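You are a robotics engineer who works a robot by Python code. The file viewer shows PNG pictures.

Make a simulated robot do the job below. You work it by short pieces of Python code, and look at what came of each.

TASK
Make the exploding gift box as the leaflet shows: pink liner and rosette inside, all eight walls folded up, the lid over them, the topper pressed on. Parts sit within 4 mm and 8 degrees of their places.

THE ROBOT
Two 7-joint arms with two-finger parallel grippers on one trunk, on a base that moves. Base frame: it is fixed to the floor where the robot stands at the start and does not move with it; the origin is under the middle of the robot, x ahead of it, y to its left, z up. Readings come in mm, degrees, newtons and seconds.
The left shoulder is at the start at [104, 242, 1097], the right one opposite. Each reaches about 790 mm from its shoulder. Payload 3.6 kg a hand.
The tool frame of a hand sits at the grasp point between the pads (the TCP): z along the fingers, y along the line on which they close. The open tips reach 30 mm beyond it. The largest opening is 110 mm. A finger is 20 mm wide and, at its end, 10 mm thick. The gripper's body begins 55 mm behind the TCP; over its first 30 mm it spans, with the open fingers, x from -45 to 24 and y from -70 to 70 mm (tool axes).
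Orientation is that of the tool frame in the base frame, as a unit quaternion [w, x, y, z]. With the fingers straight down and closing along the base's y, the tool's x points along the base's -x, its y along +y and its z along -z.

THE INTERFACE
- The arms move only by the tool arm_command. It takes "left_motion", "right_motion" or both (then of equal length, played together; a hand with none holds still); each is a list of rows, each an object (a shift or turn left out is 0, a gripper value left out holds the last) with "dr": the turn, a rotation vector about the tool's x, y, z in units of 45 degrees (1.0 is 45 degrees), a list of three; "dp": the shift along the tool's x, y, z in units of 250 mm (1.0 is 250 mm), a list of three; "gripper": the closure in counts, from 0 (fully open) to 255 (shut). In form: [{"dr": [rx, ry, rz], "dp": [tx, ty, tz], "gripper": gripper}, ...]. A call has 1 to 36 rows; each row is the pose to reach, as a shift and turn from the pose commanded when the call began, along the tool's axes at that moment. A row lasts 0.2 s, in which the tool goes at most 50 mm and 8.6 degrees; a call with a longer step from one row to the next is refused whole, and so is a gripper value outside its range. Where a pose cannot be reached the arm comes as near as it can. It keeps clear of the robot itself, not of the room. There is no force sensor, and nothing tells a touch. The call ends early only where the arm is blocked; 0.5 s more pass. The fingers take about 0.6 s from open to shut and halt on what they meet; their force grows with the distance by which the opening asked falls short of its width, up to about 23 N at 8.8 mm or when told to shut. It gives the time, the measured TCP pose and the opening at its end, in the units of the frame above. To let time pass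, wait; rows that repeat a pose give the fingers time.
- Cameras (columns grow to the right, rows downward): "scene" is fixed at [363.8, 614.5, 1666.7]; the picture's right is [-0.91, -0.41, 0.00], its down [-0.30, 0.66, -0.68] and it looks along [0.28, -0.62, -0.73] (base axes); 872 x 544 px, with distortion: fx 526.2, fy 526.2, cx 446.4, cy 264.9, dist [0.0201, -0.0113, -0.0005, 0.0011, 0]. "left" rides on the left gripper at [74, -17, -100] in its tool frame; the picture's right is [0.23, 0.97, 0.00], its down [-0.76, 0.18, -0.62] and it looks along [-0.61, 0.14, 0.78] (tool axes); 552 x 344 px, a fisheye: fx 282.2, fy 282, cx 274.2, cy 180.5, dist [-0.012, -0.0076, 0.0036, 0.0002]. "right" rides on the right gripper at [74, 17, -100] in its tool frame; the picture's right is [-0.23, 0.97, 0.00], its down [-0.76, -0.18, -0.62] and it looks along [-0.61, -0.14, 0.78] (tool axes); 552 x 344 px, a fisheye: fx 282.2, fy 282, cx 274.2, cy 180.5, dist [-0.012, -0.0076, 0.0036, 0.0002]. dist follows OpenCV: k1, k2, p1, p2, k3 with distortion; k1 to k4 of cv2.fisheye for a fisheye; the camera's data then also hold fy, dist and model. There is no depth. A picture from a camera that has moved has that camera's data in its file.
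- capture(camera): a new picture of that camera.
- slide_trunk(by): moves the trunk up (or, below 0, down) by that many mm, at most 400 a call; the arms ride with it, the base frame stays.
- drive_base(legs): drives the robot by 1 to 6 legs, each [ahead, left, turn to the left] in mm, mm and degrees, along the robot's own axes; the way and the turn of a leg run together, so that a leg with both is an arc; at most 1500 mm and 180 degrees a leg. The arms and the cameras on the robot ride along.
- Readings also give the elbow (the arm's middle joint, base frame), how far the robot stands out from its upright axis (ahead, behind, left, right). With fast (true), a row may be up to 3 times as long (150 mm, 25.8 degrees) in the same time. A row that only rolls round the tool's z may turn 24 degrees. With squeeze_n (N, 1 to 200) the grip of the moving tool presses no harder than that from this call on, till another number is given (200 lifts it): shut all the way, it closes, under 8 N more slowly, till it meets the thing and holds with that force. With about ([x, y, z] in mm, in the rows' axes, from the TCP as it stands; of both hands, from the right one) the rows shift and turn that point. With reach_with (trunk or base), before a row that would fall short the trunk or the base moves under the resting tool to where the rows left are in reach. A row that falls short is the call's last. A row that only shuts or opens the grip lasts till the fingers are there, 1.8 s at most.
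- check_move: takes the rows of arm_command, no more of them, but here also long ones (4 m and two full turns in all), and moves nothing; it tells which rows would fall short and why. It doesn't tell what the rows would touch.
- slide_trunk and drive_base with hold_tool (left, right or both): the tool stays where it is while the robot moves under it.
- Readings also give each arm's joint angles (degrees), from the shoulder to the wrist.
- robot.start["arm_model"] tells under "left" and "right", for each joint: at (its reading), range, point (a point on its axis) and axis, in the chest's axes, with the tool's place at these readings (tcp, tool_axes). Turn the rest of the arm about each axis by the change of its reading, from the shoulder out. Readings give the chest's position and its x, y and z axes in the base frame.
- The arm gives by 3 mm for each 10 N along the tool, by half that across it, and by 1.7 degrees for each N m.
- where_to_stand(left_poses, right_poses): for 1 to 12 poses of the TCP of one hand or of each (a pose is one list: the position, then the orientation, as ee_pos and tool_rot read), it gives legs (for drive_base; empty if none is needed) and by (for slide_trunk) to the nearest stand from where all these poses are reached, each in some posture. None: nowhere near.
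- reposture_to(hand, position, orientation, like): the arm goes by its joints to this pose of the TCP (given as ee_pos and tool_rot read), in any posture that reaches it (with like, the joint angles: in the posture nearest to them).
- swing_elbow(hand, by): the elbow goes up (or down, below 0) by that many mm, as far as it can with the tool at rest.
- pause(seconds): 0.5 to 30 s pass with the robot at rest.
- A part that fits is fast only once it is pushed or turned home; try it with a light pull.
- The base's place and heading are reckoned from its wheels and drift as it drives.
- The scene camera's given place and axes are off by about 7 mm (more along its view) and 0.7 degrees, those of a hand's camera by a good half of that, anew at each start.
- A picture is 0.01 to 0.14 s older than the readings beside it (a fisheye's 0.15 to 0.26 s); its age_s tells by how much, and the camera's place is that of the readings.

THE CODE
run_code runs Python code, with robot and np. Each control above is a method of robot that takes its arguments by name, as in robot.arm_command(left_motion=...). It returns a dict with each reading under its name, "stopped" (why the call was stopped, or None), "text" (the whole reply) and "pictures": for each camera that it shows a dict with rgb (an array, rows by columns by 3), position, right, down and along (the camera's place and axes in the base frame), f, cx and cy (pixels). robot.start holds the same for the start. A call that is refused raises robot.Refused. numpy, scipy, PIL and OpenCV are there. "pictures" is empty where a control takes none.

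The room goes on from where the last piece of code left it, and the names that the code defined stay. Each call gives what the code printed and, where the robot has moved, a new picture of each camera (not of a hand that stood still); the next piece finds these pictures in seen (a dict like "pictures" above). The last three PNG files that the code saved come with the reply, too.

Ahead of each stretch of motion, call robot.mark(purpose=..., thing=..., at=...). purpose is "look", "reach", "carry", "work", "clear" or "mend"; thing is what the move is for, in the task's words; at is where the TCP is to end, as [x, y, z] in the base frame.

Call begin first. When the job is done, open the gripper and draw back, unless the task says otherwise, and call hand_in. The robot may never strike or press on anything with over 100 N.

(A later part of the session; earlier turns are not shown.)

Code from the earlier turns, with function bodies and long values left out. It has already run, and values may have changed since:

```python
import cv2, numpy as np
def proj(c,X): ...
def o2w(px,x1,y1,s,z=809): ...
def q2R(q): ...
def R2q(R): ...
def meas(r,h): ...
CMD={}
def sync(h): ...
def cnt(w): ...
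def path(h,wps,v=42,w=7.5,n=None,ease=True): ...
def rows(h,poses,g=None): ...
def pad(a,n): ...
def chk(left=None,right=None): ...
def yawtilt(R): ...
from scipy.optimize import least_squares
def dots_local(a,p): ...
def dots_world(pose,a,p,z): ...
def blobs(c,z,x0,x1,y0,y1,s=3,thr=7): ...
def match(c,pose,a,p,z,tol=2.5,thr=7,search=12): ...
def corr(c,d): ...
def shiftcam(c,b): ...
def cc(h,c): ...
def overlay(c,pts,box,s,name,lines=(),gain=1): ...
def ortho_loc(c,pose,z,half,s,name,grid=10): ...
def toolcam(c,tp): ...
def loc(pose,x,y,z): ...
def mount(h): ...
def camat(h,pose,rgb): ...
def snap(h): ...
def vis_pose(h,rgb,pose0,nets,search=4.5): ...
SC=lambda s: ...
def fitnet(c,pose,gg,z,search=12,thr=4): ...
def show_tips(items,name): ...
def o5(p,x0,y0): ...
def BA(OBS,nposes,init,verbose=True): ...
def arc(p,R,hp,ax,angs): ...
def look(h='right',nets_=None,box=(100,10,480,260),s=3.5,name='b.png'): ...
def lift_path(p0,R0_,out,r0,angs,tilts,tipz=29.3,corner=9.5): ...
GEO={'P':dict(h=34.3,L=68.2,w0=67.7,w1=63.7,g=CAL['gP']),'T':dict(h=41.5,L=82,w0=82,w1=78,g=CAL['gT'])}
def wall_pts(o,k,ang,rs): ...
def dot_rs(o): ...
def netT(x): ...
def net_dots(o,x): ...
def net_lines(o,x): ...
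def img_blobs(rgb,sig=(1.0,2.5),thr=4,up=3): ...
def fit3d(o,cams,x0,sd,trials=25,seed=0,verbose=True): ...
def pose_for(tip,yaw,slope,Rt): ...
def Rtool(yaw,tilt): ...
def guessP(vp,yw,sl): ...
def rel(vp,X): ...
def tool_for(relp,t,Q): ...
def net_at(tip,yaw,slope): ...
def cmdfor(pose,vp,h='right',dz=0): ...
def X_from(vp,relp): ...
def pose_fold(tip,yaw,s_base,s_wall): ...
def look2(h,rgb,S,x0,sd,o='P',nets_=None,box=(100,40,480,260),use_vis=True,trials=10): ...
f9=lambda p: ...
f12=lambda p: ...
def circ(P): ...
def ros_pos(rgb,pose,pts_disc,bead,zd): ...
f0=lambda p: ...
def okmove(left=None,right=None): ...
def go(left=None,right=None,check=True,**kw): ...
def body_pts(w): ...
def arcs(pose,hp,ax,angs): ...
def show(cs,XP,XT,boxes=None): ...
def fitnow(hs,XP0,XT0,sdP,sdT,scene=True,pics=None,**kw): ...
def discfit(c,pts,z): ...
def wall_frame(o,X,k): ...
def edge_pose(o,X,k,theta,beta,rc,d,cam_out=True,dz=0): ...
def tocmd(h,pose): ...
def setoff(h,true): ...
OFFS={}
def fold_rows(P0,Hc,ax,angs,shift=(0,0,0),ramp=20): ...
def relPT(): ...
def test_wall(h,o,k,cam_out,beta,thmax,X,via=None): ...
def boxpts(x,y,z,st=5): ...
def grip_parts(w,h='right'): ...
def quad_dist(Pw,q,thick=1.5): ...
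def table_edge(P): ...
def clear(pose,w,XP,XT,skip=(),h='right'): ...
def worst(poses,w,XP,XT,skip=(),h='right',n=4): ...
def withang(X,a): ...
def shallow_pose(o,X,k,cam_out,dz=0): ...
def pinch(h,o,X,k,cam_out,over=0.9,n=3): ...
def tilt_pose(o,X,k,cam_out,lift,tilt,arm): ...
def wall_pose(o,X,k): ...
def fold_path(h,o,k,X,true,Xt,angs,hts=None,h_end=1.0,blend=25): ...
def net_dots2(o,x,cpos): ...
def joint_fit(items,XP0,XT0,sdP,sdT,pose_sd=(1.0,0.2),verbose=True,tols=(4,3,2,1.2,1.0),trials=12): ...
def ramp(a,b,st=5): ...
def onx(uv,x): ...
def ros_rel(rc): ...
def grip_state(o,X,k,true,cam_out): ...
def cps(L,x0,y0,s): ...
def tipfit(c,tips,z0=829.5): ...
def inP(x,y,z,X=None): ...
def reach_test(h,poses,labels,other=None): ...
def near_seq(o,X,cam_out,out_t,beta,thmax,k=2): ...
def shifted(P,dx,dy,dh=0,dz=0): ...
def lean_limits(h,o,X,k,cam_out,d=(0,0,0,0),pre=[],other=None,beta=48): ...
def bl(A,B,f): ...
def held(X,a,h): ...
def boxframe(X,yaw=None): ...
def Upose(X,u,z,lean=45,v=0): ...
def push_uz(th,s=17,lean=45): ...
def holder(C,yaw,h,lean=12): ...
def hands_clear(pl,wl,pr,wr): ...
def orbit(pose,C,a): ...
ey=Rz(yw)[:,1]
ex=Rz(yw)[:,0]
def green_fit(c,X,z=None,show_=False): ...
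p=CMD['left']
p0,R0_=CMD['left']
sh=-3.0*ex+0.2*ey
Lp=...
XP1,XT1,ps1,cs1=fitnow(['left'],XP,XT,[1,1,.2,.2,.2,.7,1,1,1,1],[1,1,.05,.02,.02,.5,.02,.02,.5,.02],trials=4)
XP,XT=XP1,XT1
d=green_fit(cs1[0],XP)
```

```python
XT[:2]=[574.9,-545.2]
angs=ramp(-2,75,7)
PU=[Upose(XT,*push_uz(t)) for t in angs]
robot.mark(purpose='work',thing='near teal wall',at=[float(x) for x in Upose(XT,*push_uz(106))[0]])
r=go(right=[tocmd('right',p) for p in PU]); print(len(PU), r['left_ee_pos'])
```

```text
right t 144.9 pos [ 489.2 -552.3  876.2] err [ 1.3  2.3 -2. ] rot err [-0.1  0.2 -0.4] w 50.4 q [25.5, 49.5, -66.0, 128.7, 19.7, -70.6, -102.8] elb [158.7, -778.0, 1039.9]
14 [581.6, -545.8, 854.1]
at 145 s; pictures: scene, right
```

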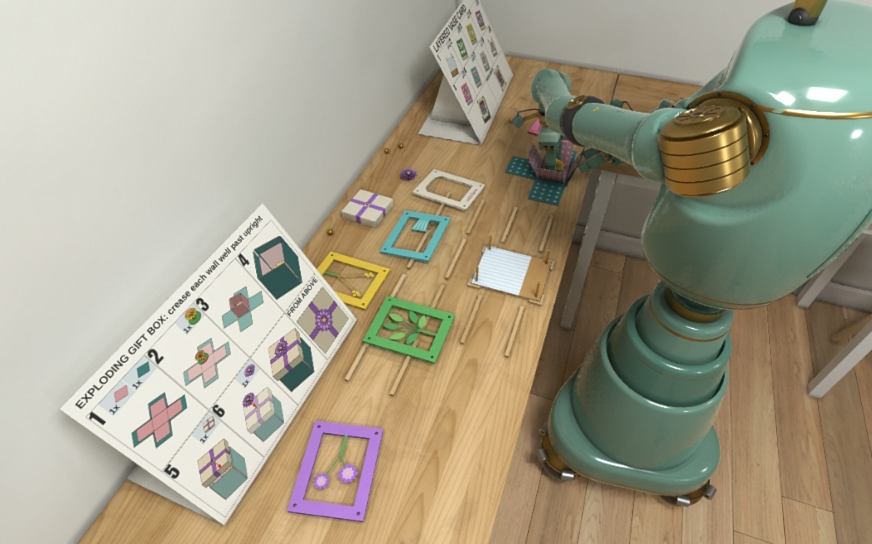

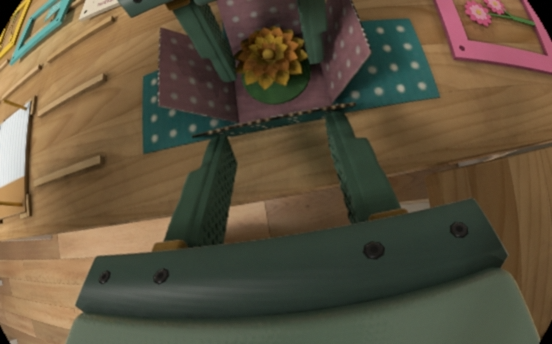

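```python
def look(hs=('left','right'),P={},T={},sp=1.,st=1.,sa=1.,trials=6,sy=.7):
    global XP,XT,ps1,cs1
    X0=XP.copy(); Y0=XT.copy(); sP=[sp,sp,.2,.3,.3,sy,sa,sa,sa,sa]; sT=[st,st,.05,.05,.05,sy]+[sa if a>5 else .05 for a in XT[6:]]
    for k,a in P.items(): X0[6+k]=a; sP[6+k]=3
    for k,a in T.items(): Y0[6+k]=a; sT[6+k]=3
    X0[2:5]=[802.8,0,0]; Y0[2:5]=[802,0,0]
    pics={h:snap(h) for h in list(hs)+['scene']}
    XP,XT,ps1,cs1=fitnow(list(hs),X0,Y0,sP,sT,pics=pics,trials=trials); relPT()
look(P={2:70},T={2:75})
d=green_fit(cs1[0],XP); ros_rel(d)
```

```text
P [575.2, -546.6, 802.2, -0.4, 0.2, 3.8, 57.7, 59.6, 71.7, 71.7] 
T [575.2, -546.1, 802.1, -0.0, -0.0, 3.7, 0.0, -0.0, 75.3, 0.0] 
hand corr [-0.86, -0.62, -0.18, -0.16, 0.24, 0.14, -1.57, 0.41, -0.04, -0.08, -0.05, 0.05] score 112.7 [[0, 13, 9, 7, 1, 6, 0, 7], [7, 13, 0, 11, 0, 7, 0, 11], [4, 3, 1, 7, 12, 16, 0, 0]]
left true [ 581.2 -545.2  853.9] [-176.3   -12.05   -0.78] true-cmd [0.1 0.8 5.9]
right true [ 486.9 -551.1  877.2] [-175.69   45.07    3.06] true-cmd [-1.   3.5 -1.1]
pink rel teal [ 0.  -0.5  0.2] 0.0
rim pts 51 rms 0.21
rosette rel pink [1.  0.9]
at 145 s; pictures: b.png, c.png, a.png
```

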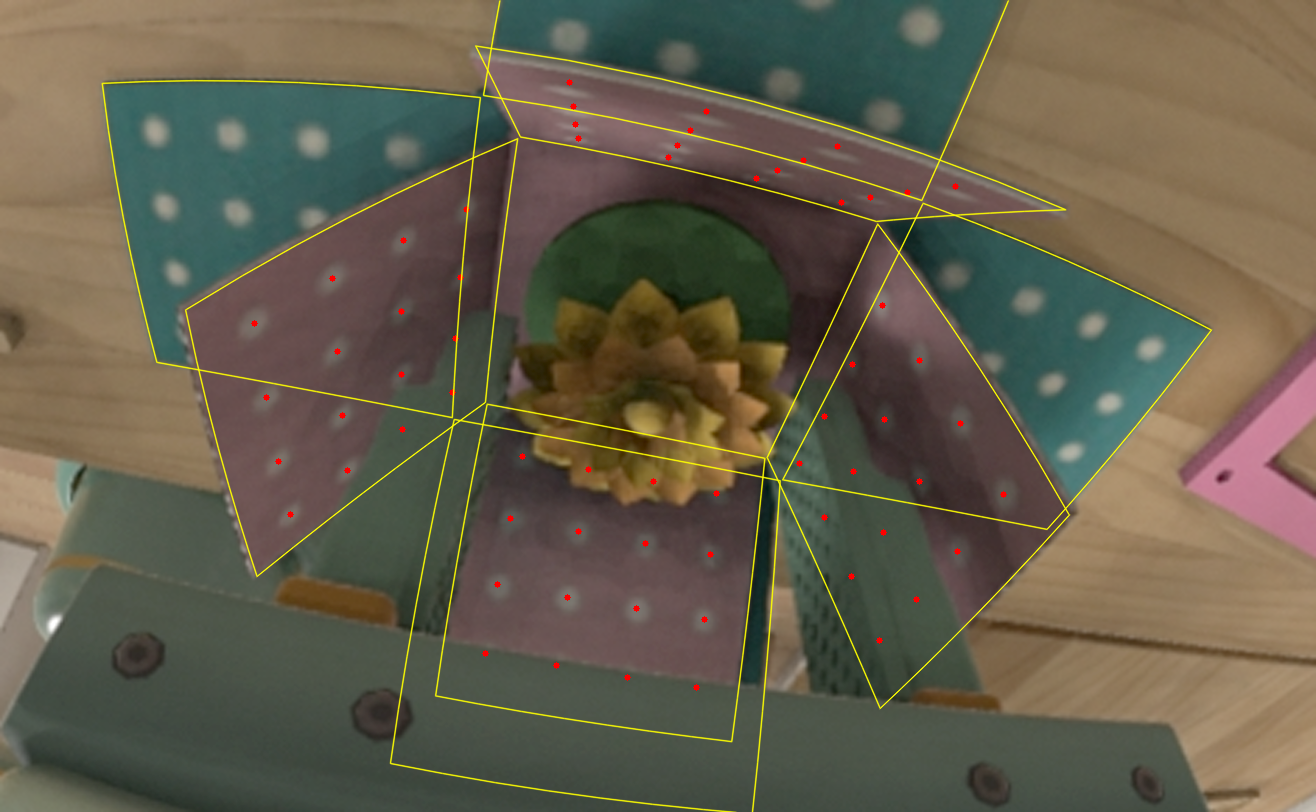

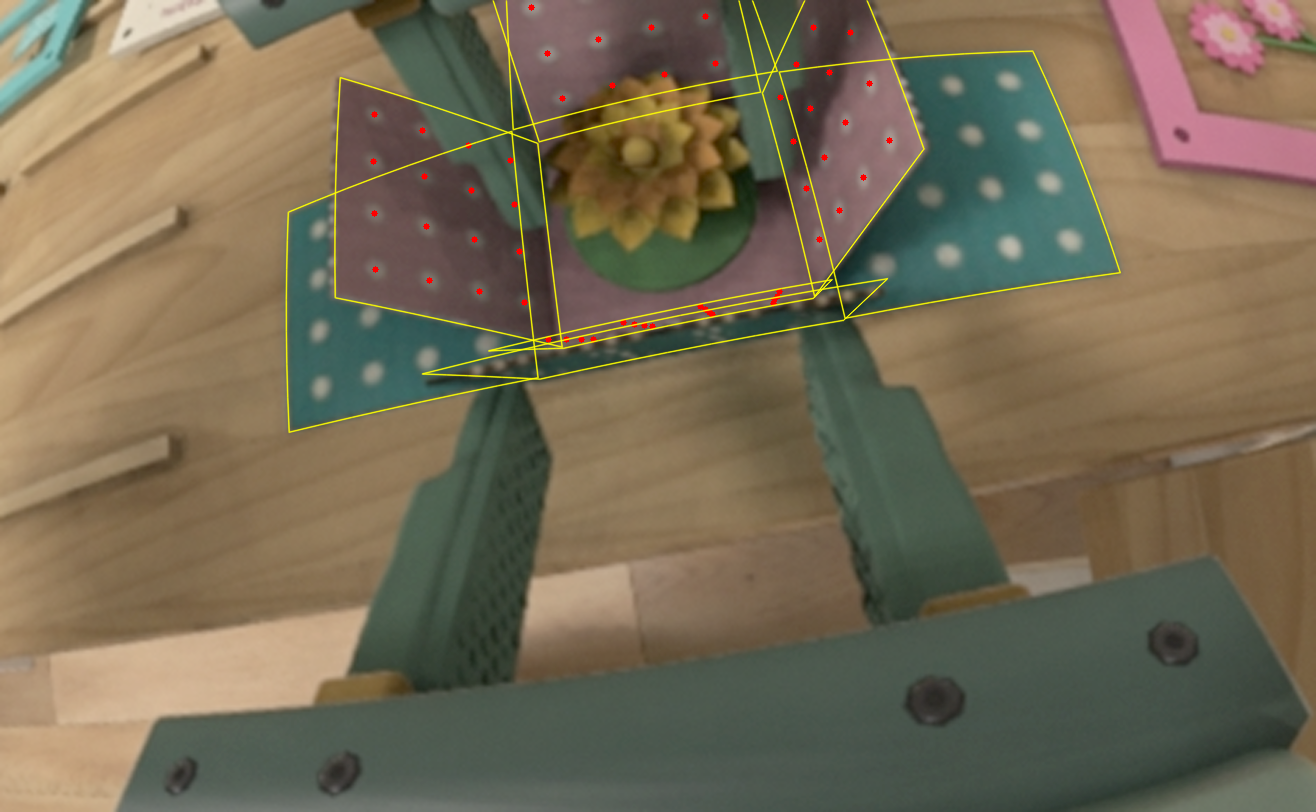

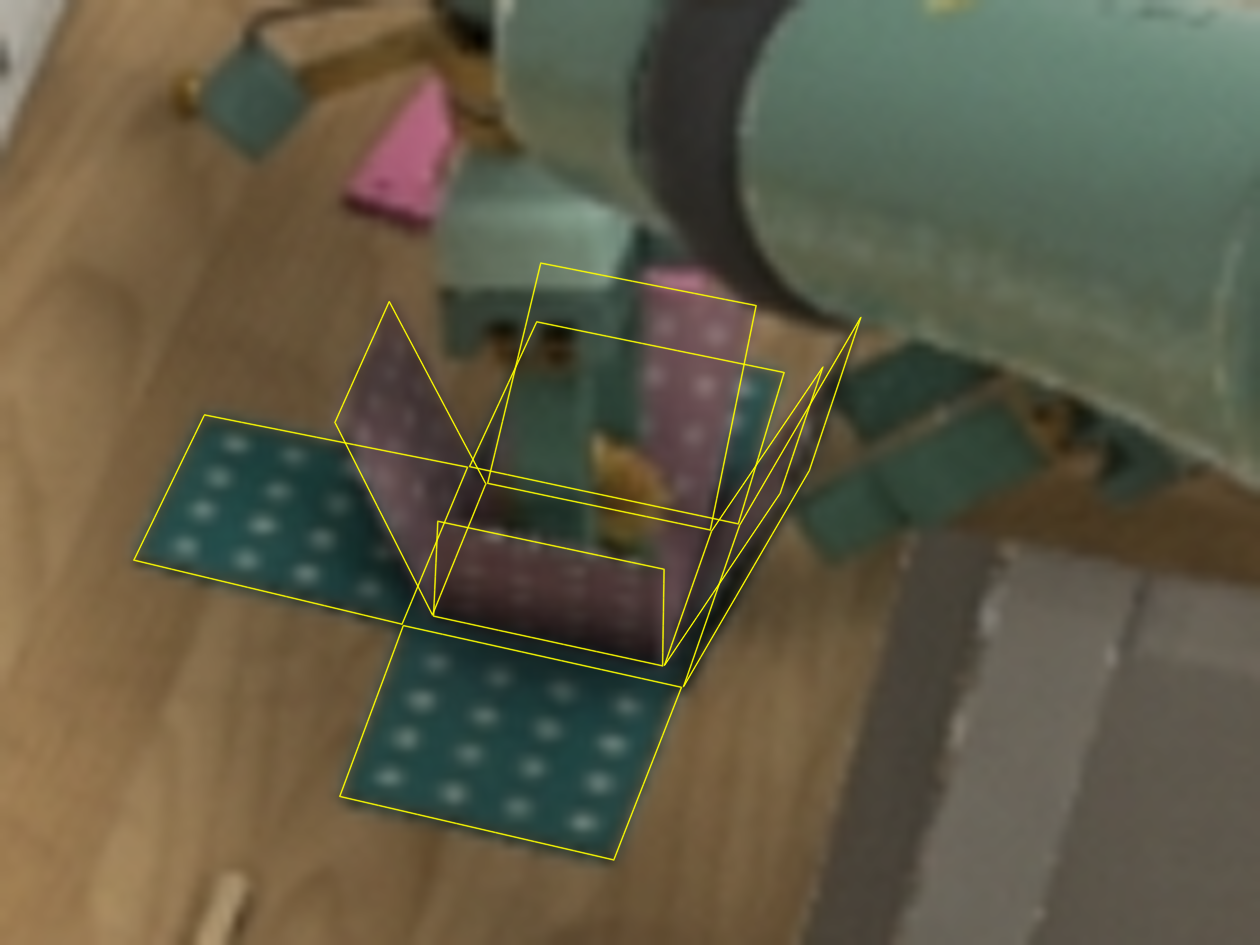

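```python
angs=ramp(75,106,6)
PU=[Upose(XT,*push_uz(t)) for t in angs]
r=go(right=[tocmd('right',p) for p in PU]); print(len(PU), r['left_ee_pos'])
```

```text
right t 147.0 pos [ 523.9 -550.8  877. ] err [ 1.1  2.4 -1.3] rot err [-0.   0.2 -0.4] w 49.9 q [30.1, 45.5, -65.9, 123.4, 23.9, -70.3, -105.4] elb [190.2, -767.5, 1034.1]
8 [581.6, -545.8, 854.1]
at 147 s; pictures: scene, right
```

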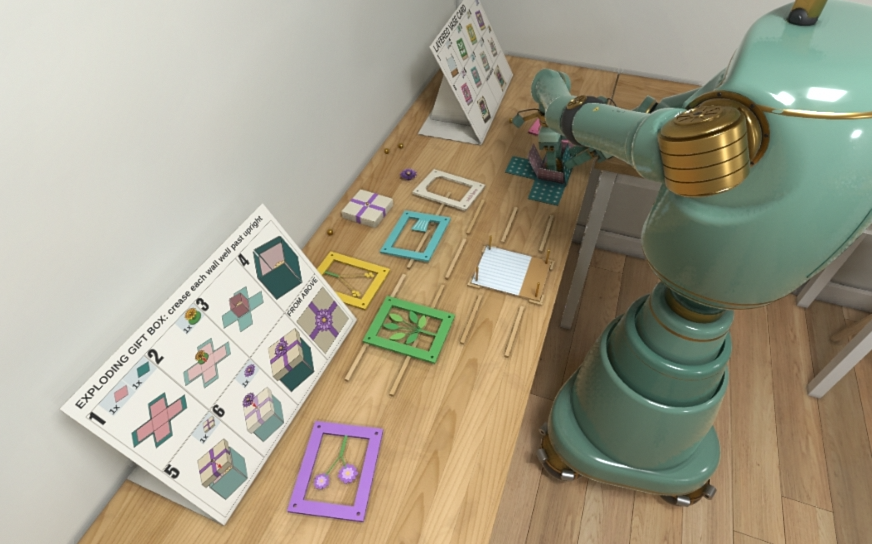

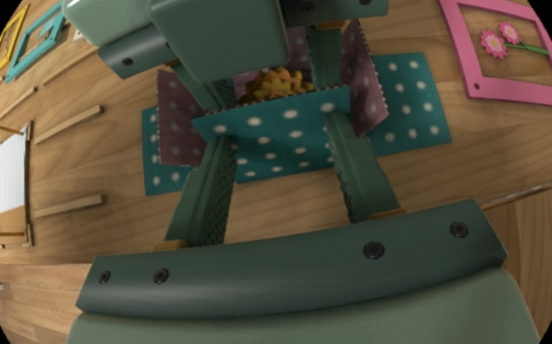

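```python
look(P={2:102},T={2:106})
d=green_fit(cs1[0],XP); ros_rel(d)
```

```text
P [575.4, -546.2, 802.3, -0.2, 0.3, 3.8, 58.4, 59.4, 103.8, 71.8] 
T [575.2, -545.7, 802.0, 0.0, -0.1, 3.7, 0.0, 0.0, 108.0, 0.0] 
hand corr [-0.66, -0.23, -0.13, -0.18, 0.46, 0.16, 0.61, 0.62, -0.66, -0.07, 0.3, 0.03] score 96.4 [[0, 12, 13, 7, 2, 6, 0, 7], [2, 6, 0, 7, 0, 5, 10, 9], [3, 3, 0, 0, 12, 16, 8, 0]]
left true [ 581.4 -544.8  854. ] [-176.29  -12.27   -0.8 ] true-cmd [0.3 1.2 5.9]
right true [ 523.8 -549.4  877.3] [-175.67   44.71    3.16] true-cmd [ 1.   3.9 -1. ]
pink rel teal [ 0.1 -0.5  0.3] 0.1
rim pts 51 rms 0.2
rosette rel pink [0.9 0.9]
at 147 s; pictures: b.png, c.png, a.png
```

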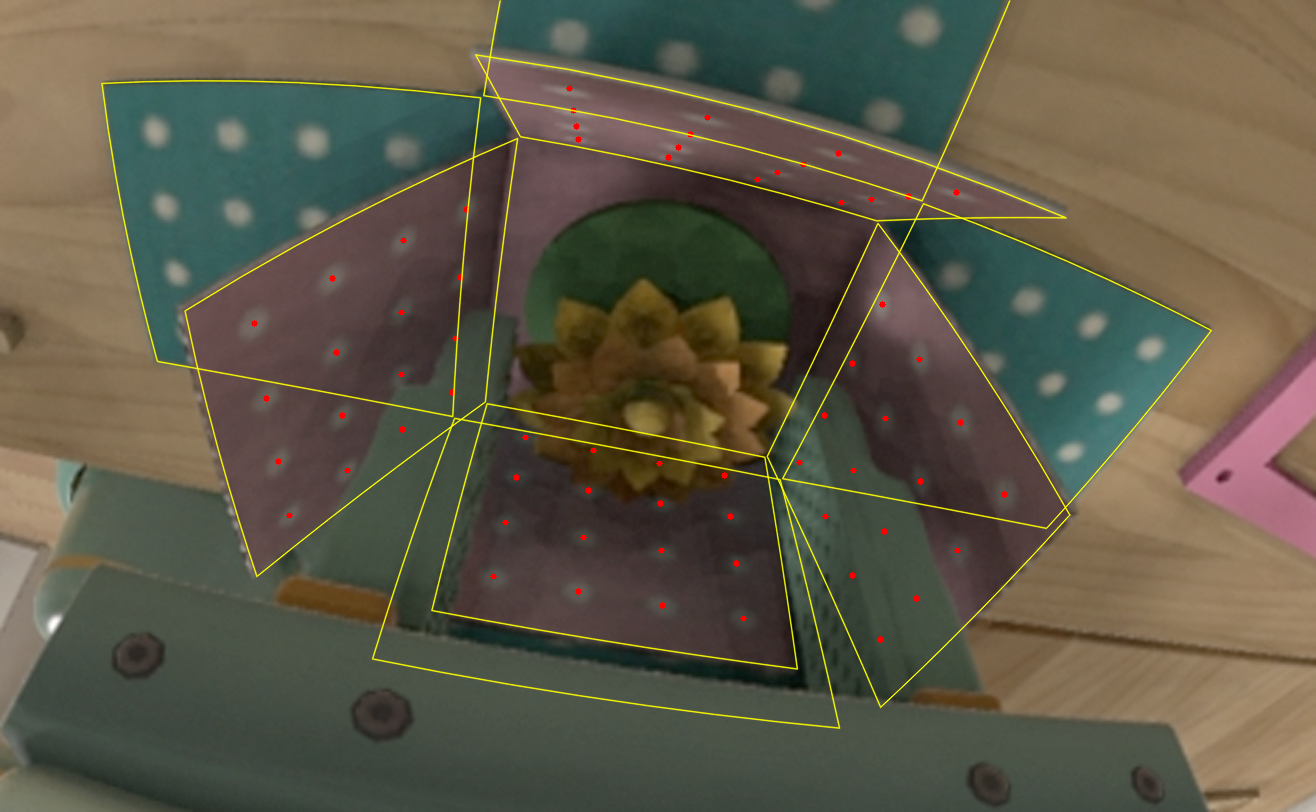

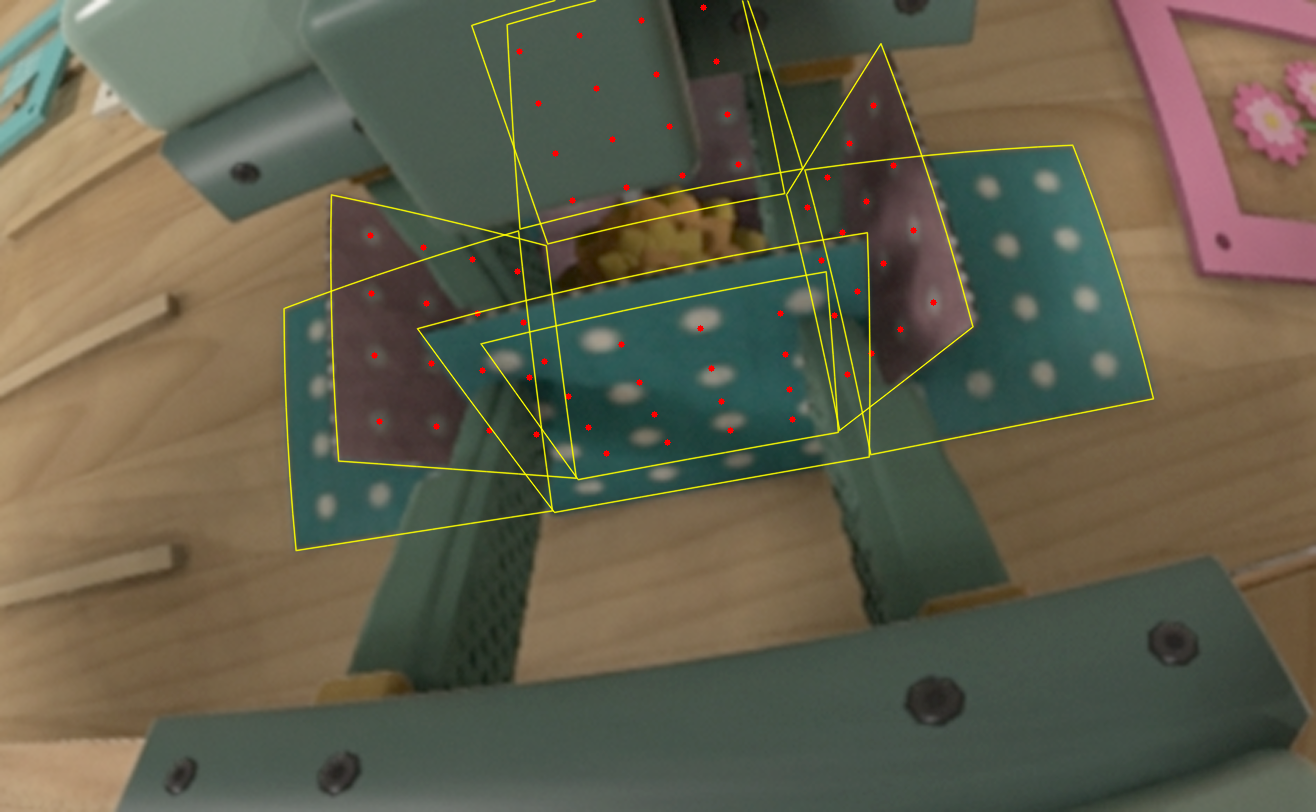

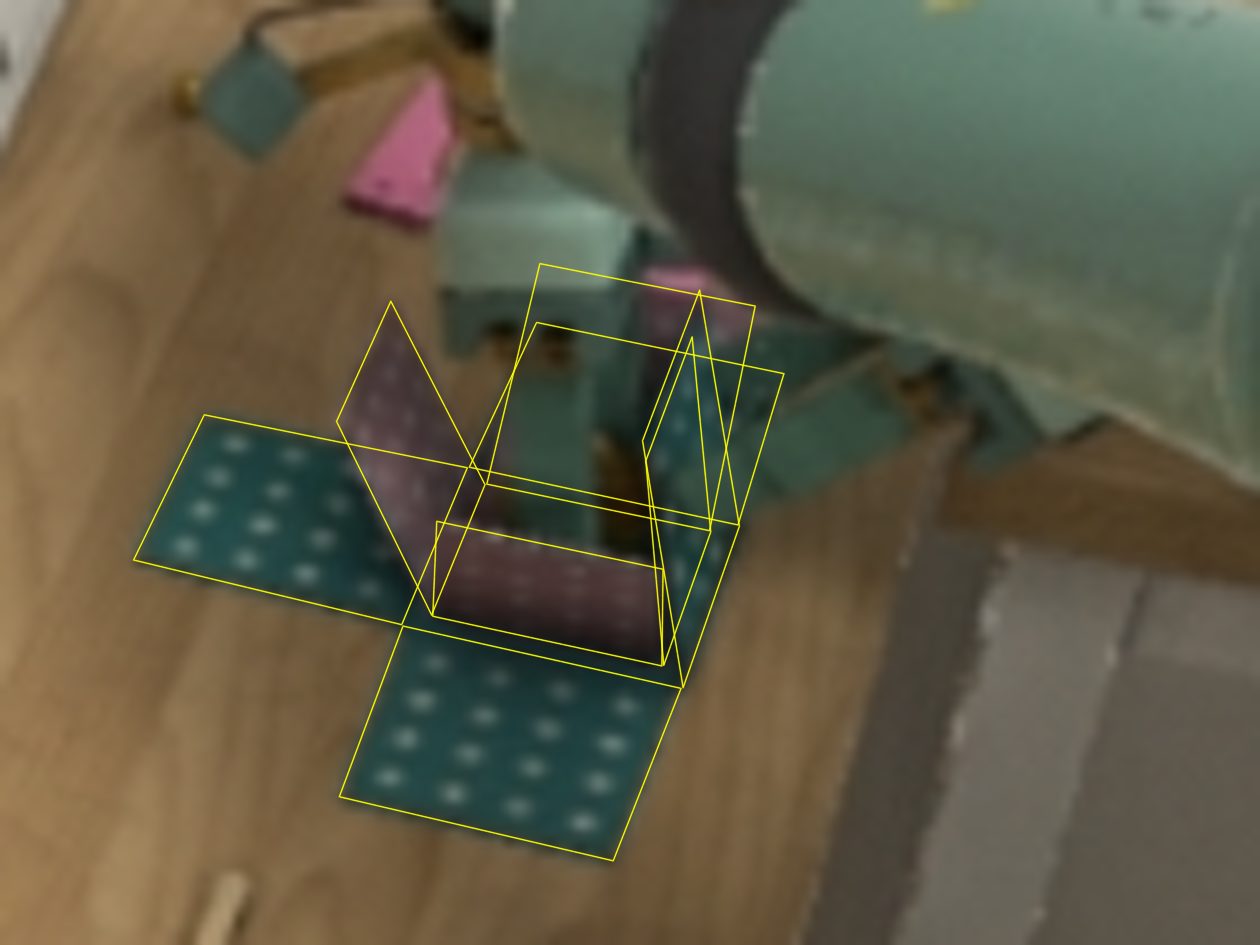

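```python
angs=ramp(106,81,8)
PU=[Upose(XT,*push_uz(t)) for t in angs]; n=len(PU)
robot.mark(purpose='reach',thing='near teal wall',at=[float(x) for x in PU[-1][0]])
r=go(right=[tocmd('right',p) for p in PU+PU[-1:]*2],gr=[None]*(n-1)+[cnt(92)]*3); print(n)
```

```text
right t 148.6 pos [ 495.8 -553.2  877.1] err [ 1.   1.5 -2.6] rot err [-0.1  0.  -0.4] w 91.4 q [26.6, 49.0, -66.0, 128.0, 20.8, -70.8, -103.2] elb [166.9, -774.3, 1040.5]
6
at 149 s; pictures: scene, right
```

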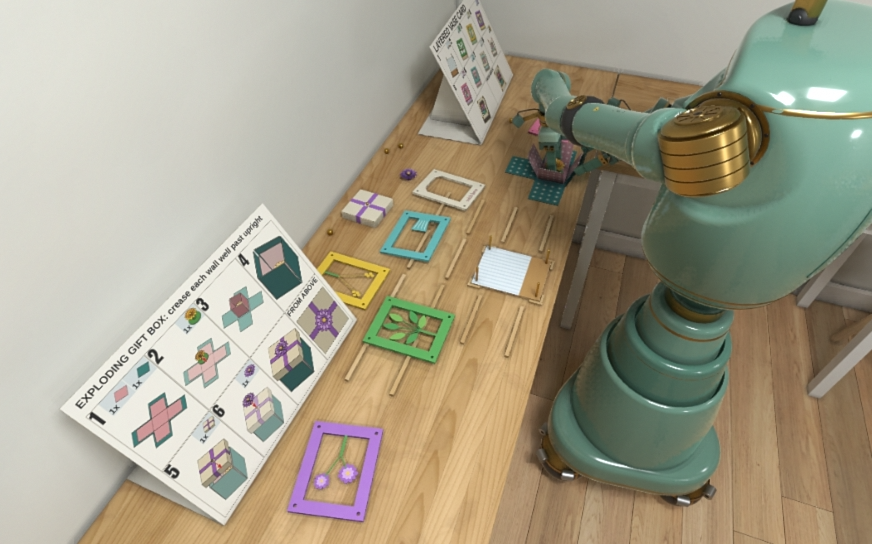

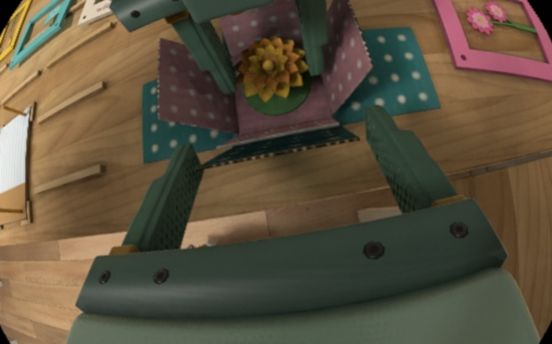

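```python
look(P={2:68},T={2:72})
grip_state('T',XT,2,ps1[1],False)
```

```text
P [575.4, -546.5, 802.2, -0.3, -0.1, 3.8, 58.3, 59.5, 68.2, 71.7] 
T [575.2, -546.0, 802.0, 0.0, -0.0, 3.7, 0.1, 0.0, 72.0, 0.0] 
hand corr [-0.83, -0.57, -0.22, -0.16, 0.33, 0.13, -0.15, 0.59, 0.69, -0.1, -0.08, 0.06] score 112.0 [[0, 13, 9, 7, 1, 6, 0, 7], [6, 13, 0, 12, 0, 6, 0, 11], [4, 2, 1, 7, 12, 16, 0, 0]]
left true [ 581.3 -545.2  853.9] [-176.31  -12.15   -0.78] true-cmd [0.2 0.9 5.8]
right true [ 494.9 -551.8  878.8] [-175.68   45.24    3.06] true-cmd [ 0.2  2.9 -0.9]
pink rel teal [ 0.2 -0.5  0.2] 0.1
corner r,s,n [63.4  0.3  8.6] beta 117.4 hinge height 0.0
at 149 s; pictures: b.png, c.png, a.png
```

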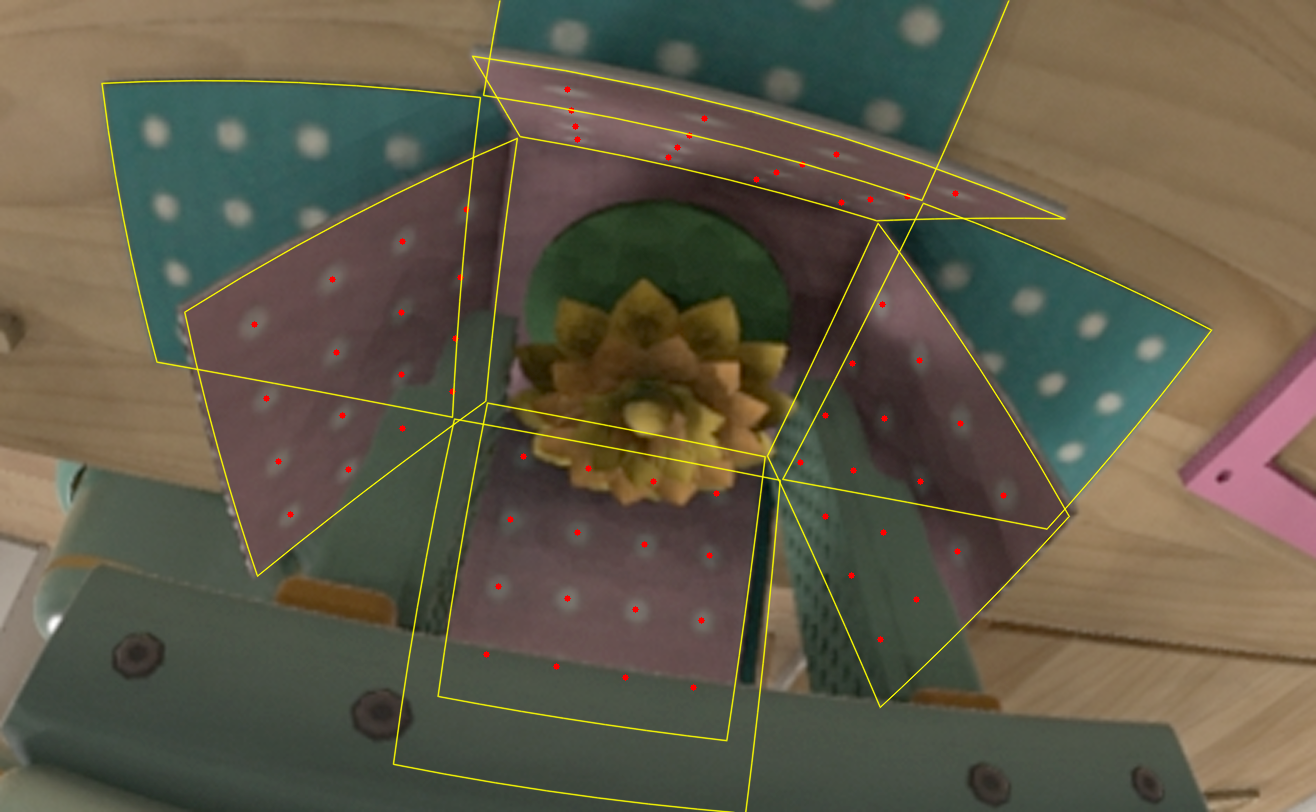

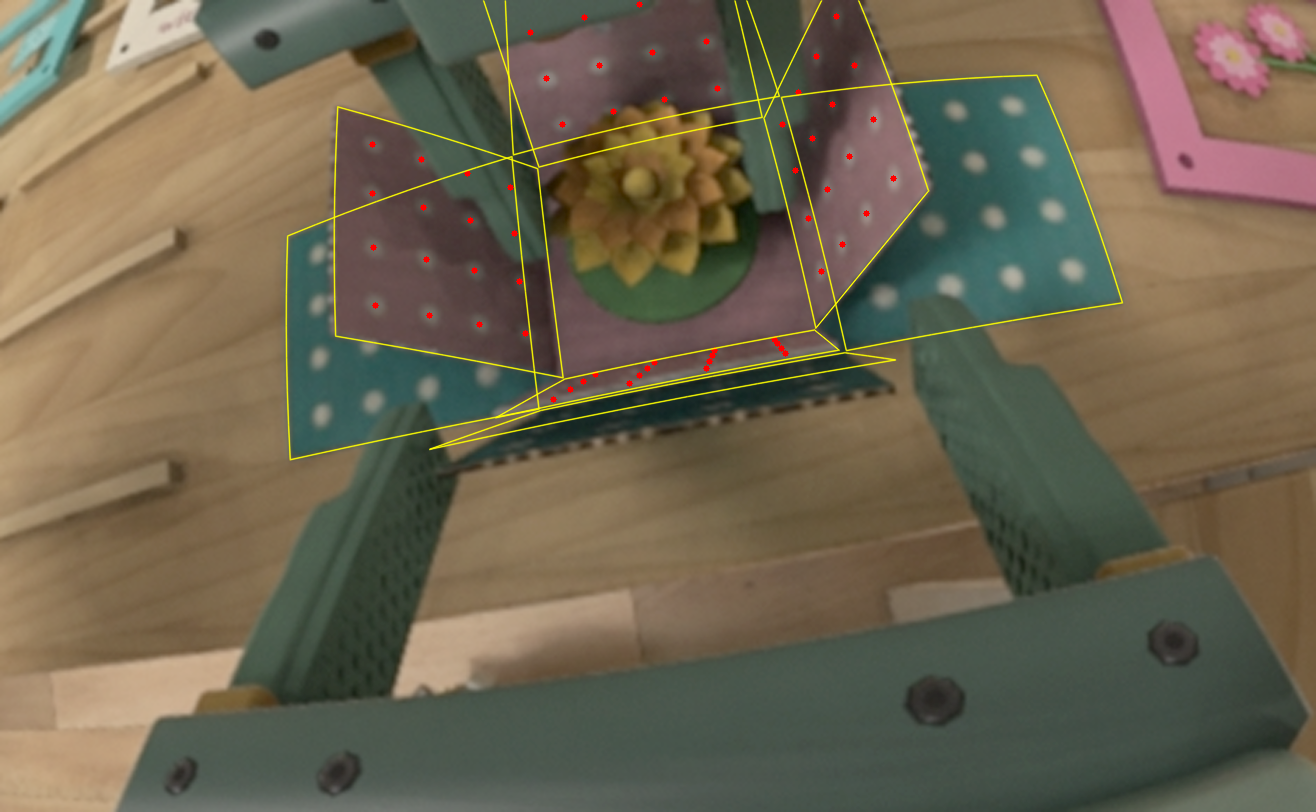

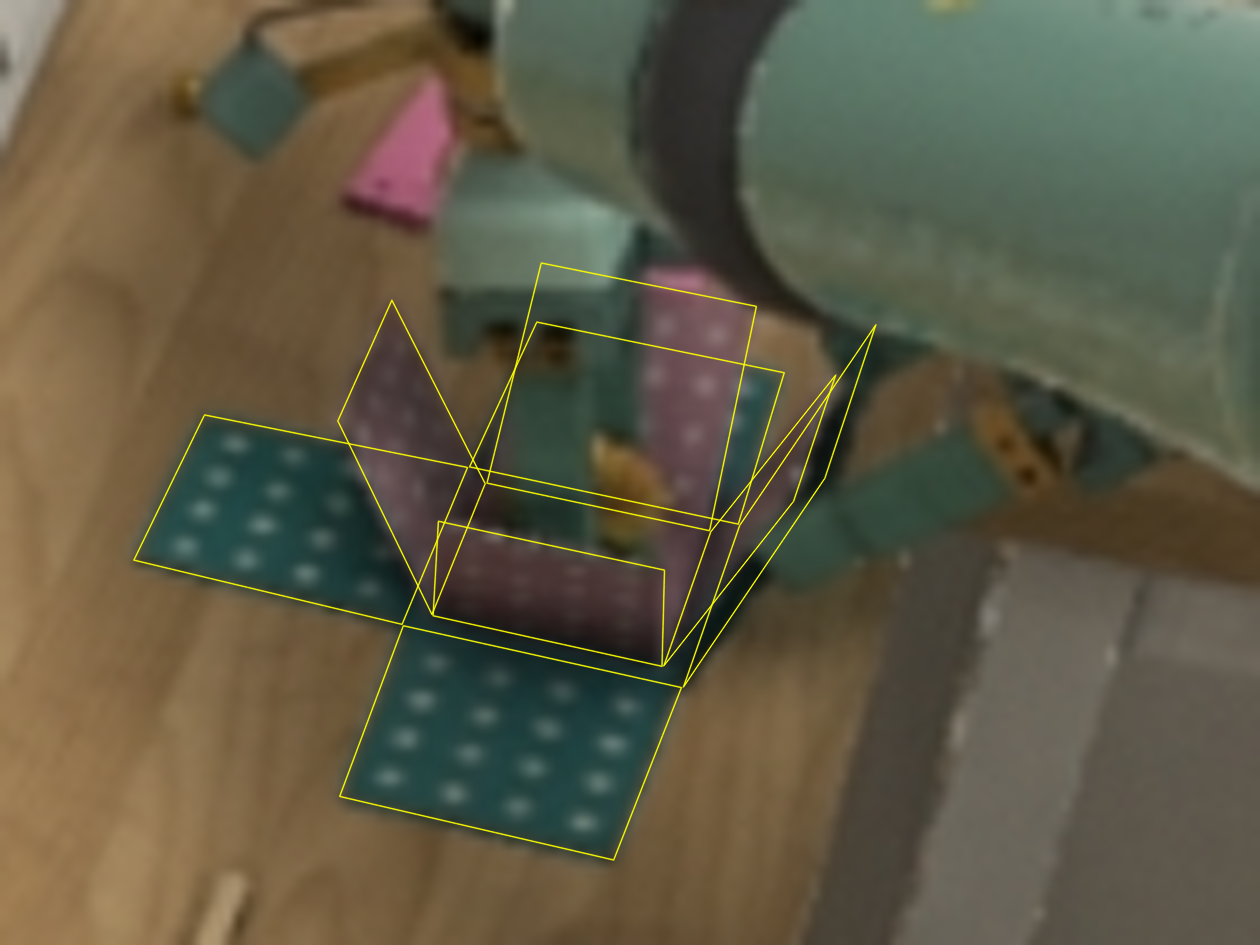

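```python
def ang_from_top(c,o,X,k,pts,a0=70):
    def f(a):
        Y=X.copy(); Y[6+k]=a[0]; H,Q=wall_pose(o,Y,k); L=GEO[o]['L']; w=GEO[o]['w1']/2
        U=proj(c,np.array([H+Q@np.array([L,s,-0.75]) for s in np.linspace(-w-8,w+8,200)]))
        out=[]
        for p in pts:
            i=np.argmin(np.linalg.norm(U-p,axis=1)); i=min(max(i,1),198); t=U[i+1]-U[i-1]; t/=np.linalg.norm(t); out.append(t[0]*(p-U[i])[1]-t[1]*(p-U[i])[0])
        return out
    s=least_squares(f,[a0]); print(o,k,s.x.round(1),s.fun.round(1)); return s.x[0]
XT[8]=ang_from_top(cs1[1],'T',XT,2,cps([(470,466),(660,424),(880,392)],40,0,2.8))
grip_state('T',XT,2,ps1[1],False)
```

```text
T 2 [69.6] [ 0.2 -1.4  1.1]
corner r,s,n [63.   0.3 11.3] beta 115.0 hinge height 0.0
at 149 s; pictures: none, as the robot has not moved
```

```python
XP[8]=66.5
def turn_rows(ang=90.,lift=0.7,shift=(0,0)):
    p0,R0_=CMD['right']; true=(p0+OFFS['right'],R0_); A=[]
    for a in ramp(0,ang,7.8):
        f=a/ang; p,R=orbit(true,XT,a); A.append((p-OFFS['right']+[shift[0]*f,shift[1]*f,lift*min(1,4*f,6*(1-f))],R))
    return A
OFFS['right']=np.array([0.5,3.2,-1.0])
pl,Rl=CMD['left']; up=(pl-Rl[:,2]*25,Rl)
Lp=[(pl+[0,0,2.8],Rl),(pl+[0,0,3],Rl),(pl+[0,0,3]-Rl[:,2]*3,Rl),(pl-Rl[:,2]*16,Rl),up]
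Rp=[CMD['right']]*5+turn_rows(90.2)
print([hands_clear((up[0]+OFFS['left'],Rl),58,p,80)[0] for p in Rp[5::4]+Rp[-1:]])
robot.mark(purpose='work',thing='gift box (turn the next teal wall to the table edge)',at=[float(x) for x in Rp[-1][0]])
r=go(left=Lp,right=Rp+Rp[-1:],gl=[None,cnt(58)],gr=cnt(68),squeeze_n=6)
```

```text
[('Lfinger-Rfinger', 47.7), ('Lfinger-Rfinger', 34.0), ('Lfinger-Rfinger', 24.2), ('Lfinger-Rfinger', 20.6), ('Lfinger-Rfinger', 22.7)]
left t 154.4 pos [ 586.2 -545.6  874.1] err [0.  0.2 1.6] rot err [-0.3  0.1 -0.1] w 57.4 q [69.7, -18.4, -78.1, 34.6, -140.3, 100.9, 42.2] elb [509.3, -283.1, 1120.2]
right t 154.4 pos [ 581.7 -627.7  877.2] err [ 1.3  1.4 -2.5] rot err [ 0.3 -0.  -0.4] w 77.8 q [87.1, 32.1, -125.8, 60.7, -41.8, 73.6, -138.7] elb [361.6, -763.4, 1182.9]
at 154 s; pictures: scene, right, left
```

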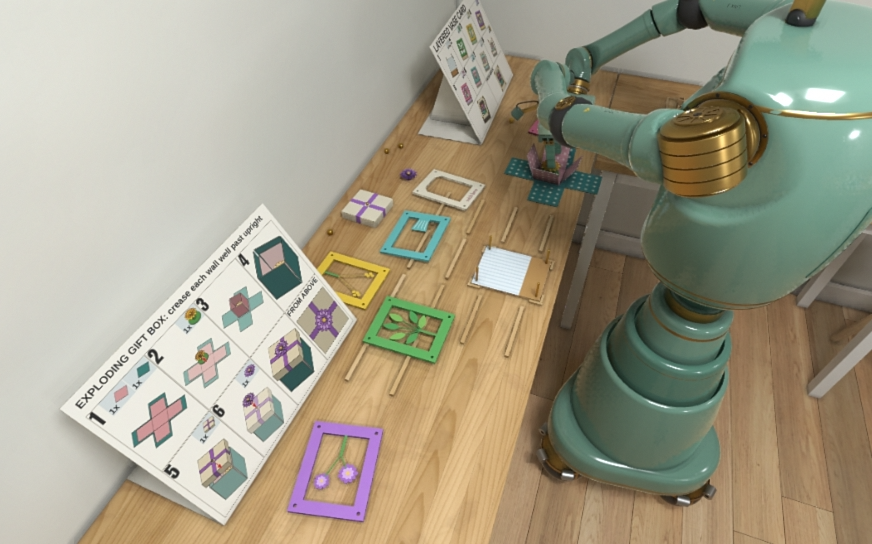

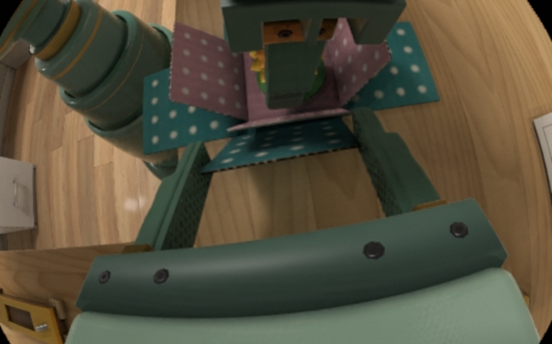

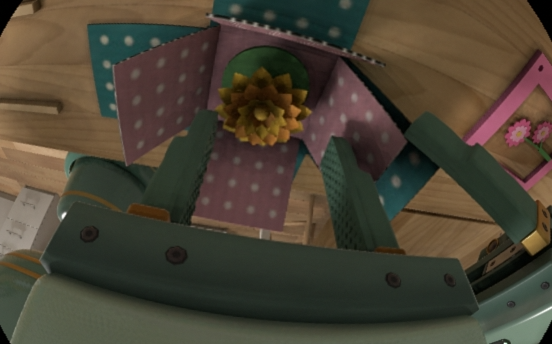

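```python
def rolled():
    XP[6:]=np.roll(XP[6:],1); XT[6:]=np.roll(XT[6:],1)
rolled(); XP[1]+=3; XT[1]+=3
look(T={3:62},sp=3,st=3,sy=2,trials=10)
d=green_fit(cs1[0],XP); ros_rel(d); grip_state('T',XT,3,ps1[1],False)
```

```text
P [569.4, -539.3, 801.9, 0.5, 0.2, 1.5, 70.1, 58.3, 63.3, 62.2] 
T [575.0, -539.7, 802.0, 0.0, -0.0, 3.7, 0.0, 0.1, 0.0, 62.3] 
hand corr [-0.02, -0.65, 0.78, -0.03, 0.1, 0.11, -0.01, -0.05, -0.45, -0.01, -0.03, 0.25] score 82.0 [[0, 12, 0, 3, 4, 6, 0, 1], [3, 2, 2, 1, 7, 0, 5, 7], [0, 3, 1, 5, 12, 16, 15, 0]]
left true [ 586.7 -545.1  874.9] [-176.29  -11.9    -0.99] true-cmd [0.5 0.7 2.3]
right true [ 581.  -627.   877.8] [-85.29  -3.45  45.51] true-cmd [ 0.6  2.1 -2. ]
pink rel teal [-5.6  0.8 -0.1] -2.2
rim pts 47 rms 0.18
rosette rel pink [16.   1.1]
corner r,s,n [63.5 -0.1 12.6] beta 108.0 hinge height 0.0
at 154 s; pictures: b.png, c.png, a.png
```

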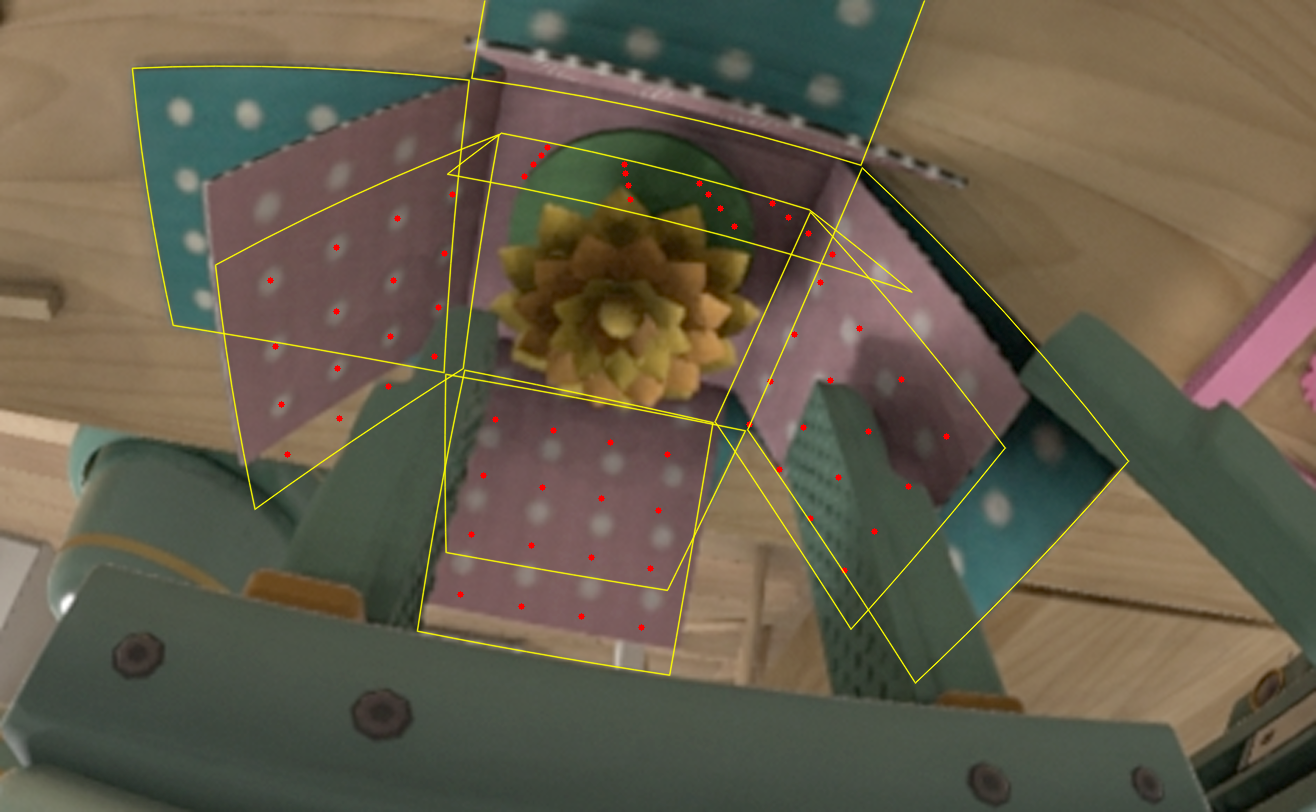

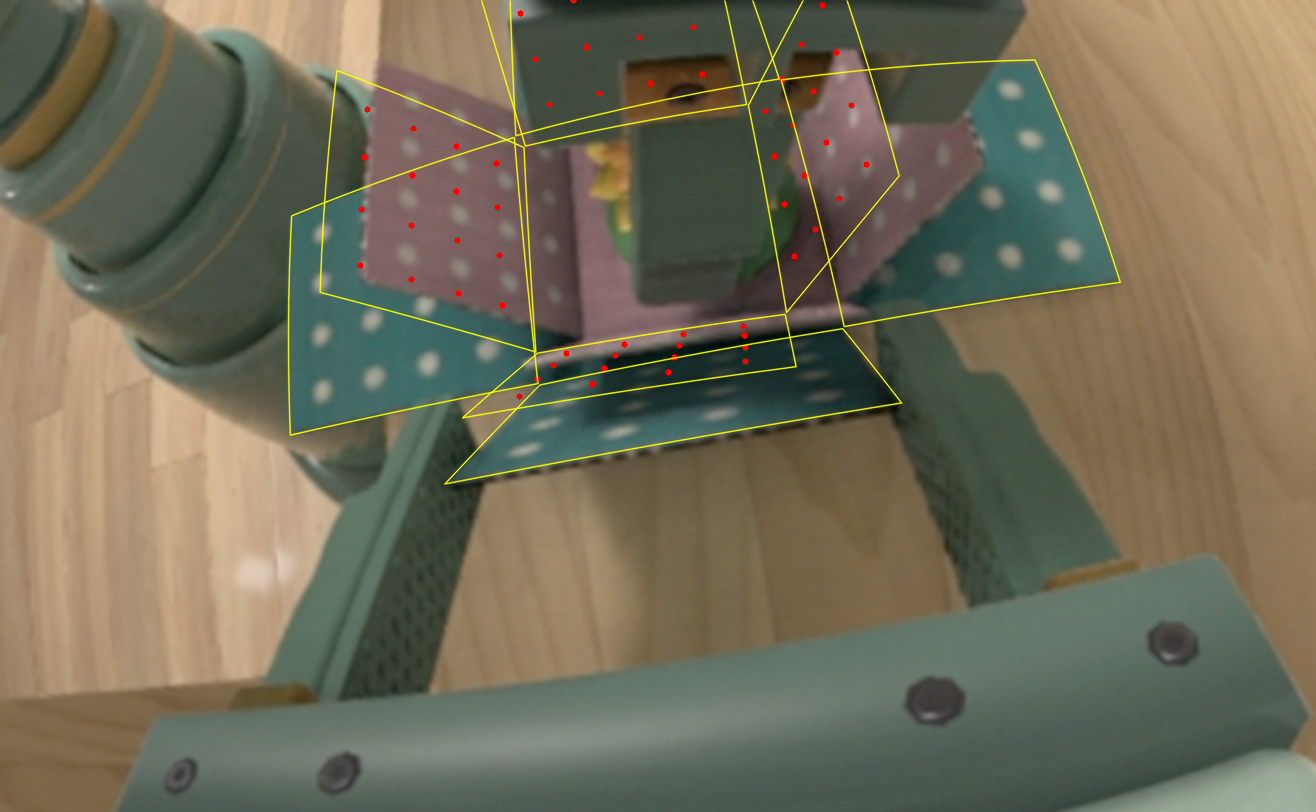

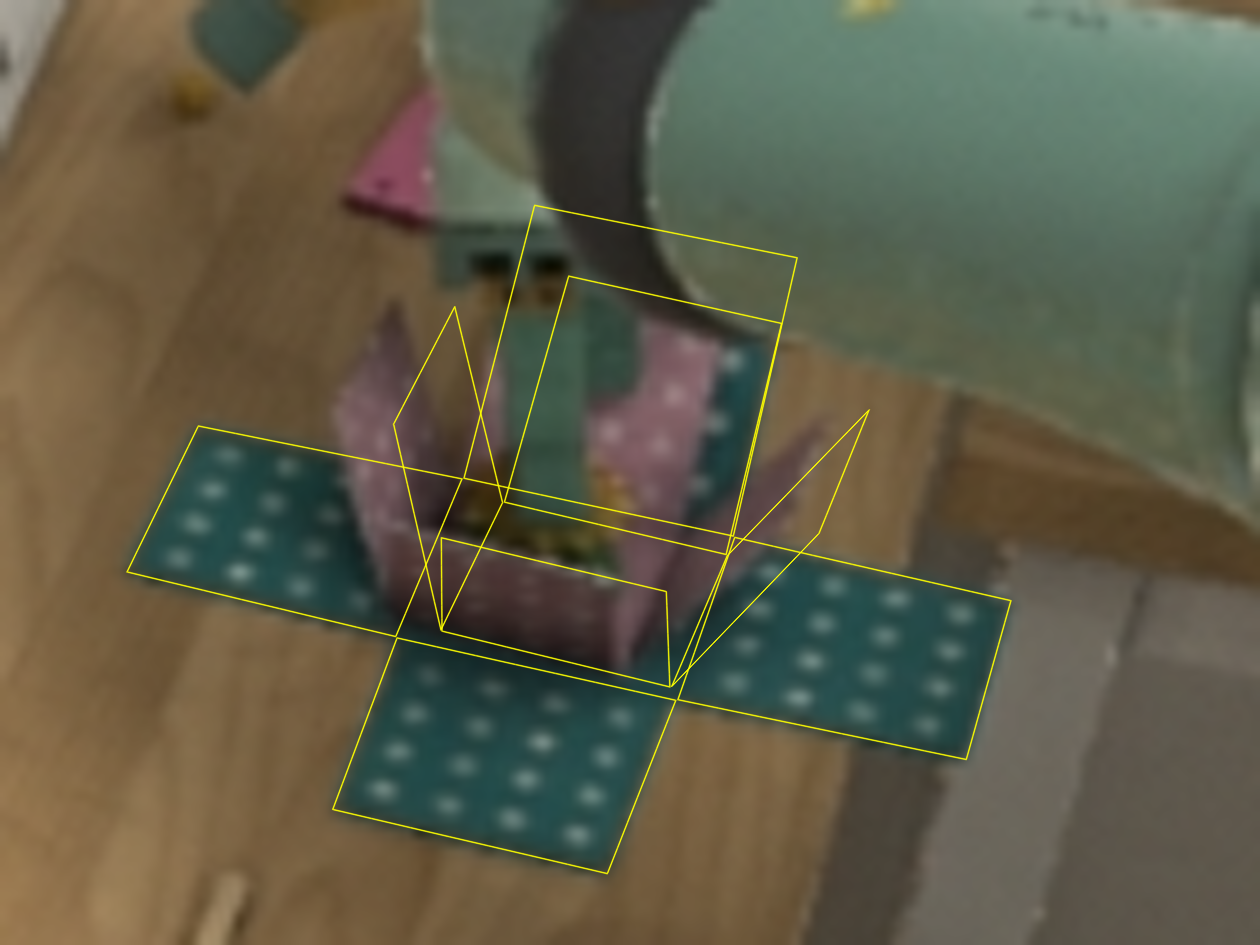

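```python
XP[:2]=[585,-538.5]; XP[5]=3; XP[6:]=[71.7,58.3,59.5,66.5]
look(sp=3,st=1,sy=2,trials=10)
d=green_fit(cs1[0],XP); ros_rel(d); grip_state('T',XT,3,ps1[1],False)
```

```text
P [584.6, -538.7, 802.1, -0.0, 0.0, 1.5, 68.6, 58.8, 59.4, 68.0] 
T [575.0, -539.7, 802.0, 0.0, -0.0, 3.6, 0.0, 0.1, 0.0, 62.3] 
hand corr [-0.14, -0.5, 0.82, -0.05, -0.01, 0.1, -0.08, -0.08, -0.4, 0.01, -0.01, 0.17] score 136.9 [[0, 16, 15, 11, 4, 5, 0, 1], [11, 2, 16, 0, 7, 0, 8, 13], [5, 3, 0, 5, 12, 16, 16, 3]]
left true [ 586.6 -544.9  874.9] [-176.31  -11.79   -1.  ] true-cmd [0.4 0.9 2.4]
right true [ 580.9 -627.   877.8] [-85.37  -3.41  45.54] true-cmd [ 0.5  2.1 -1.9]
pink rel teal [9.6 0.3 0.1] -2.1
rim pts 47 rms 0.18
rosette rel pink [0.8 1.1]
corner r,s,n [63.6 -0.1 12.6] beta 108.0 hinge height 0.0
at 154 s; pictures: b.png, c.png, a.png
```

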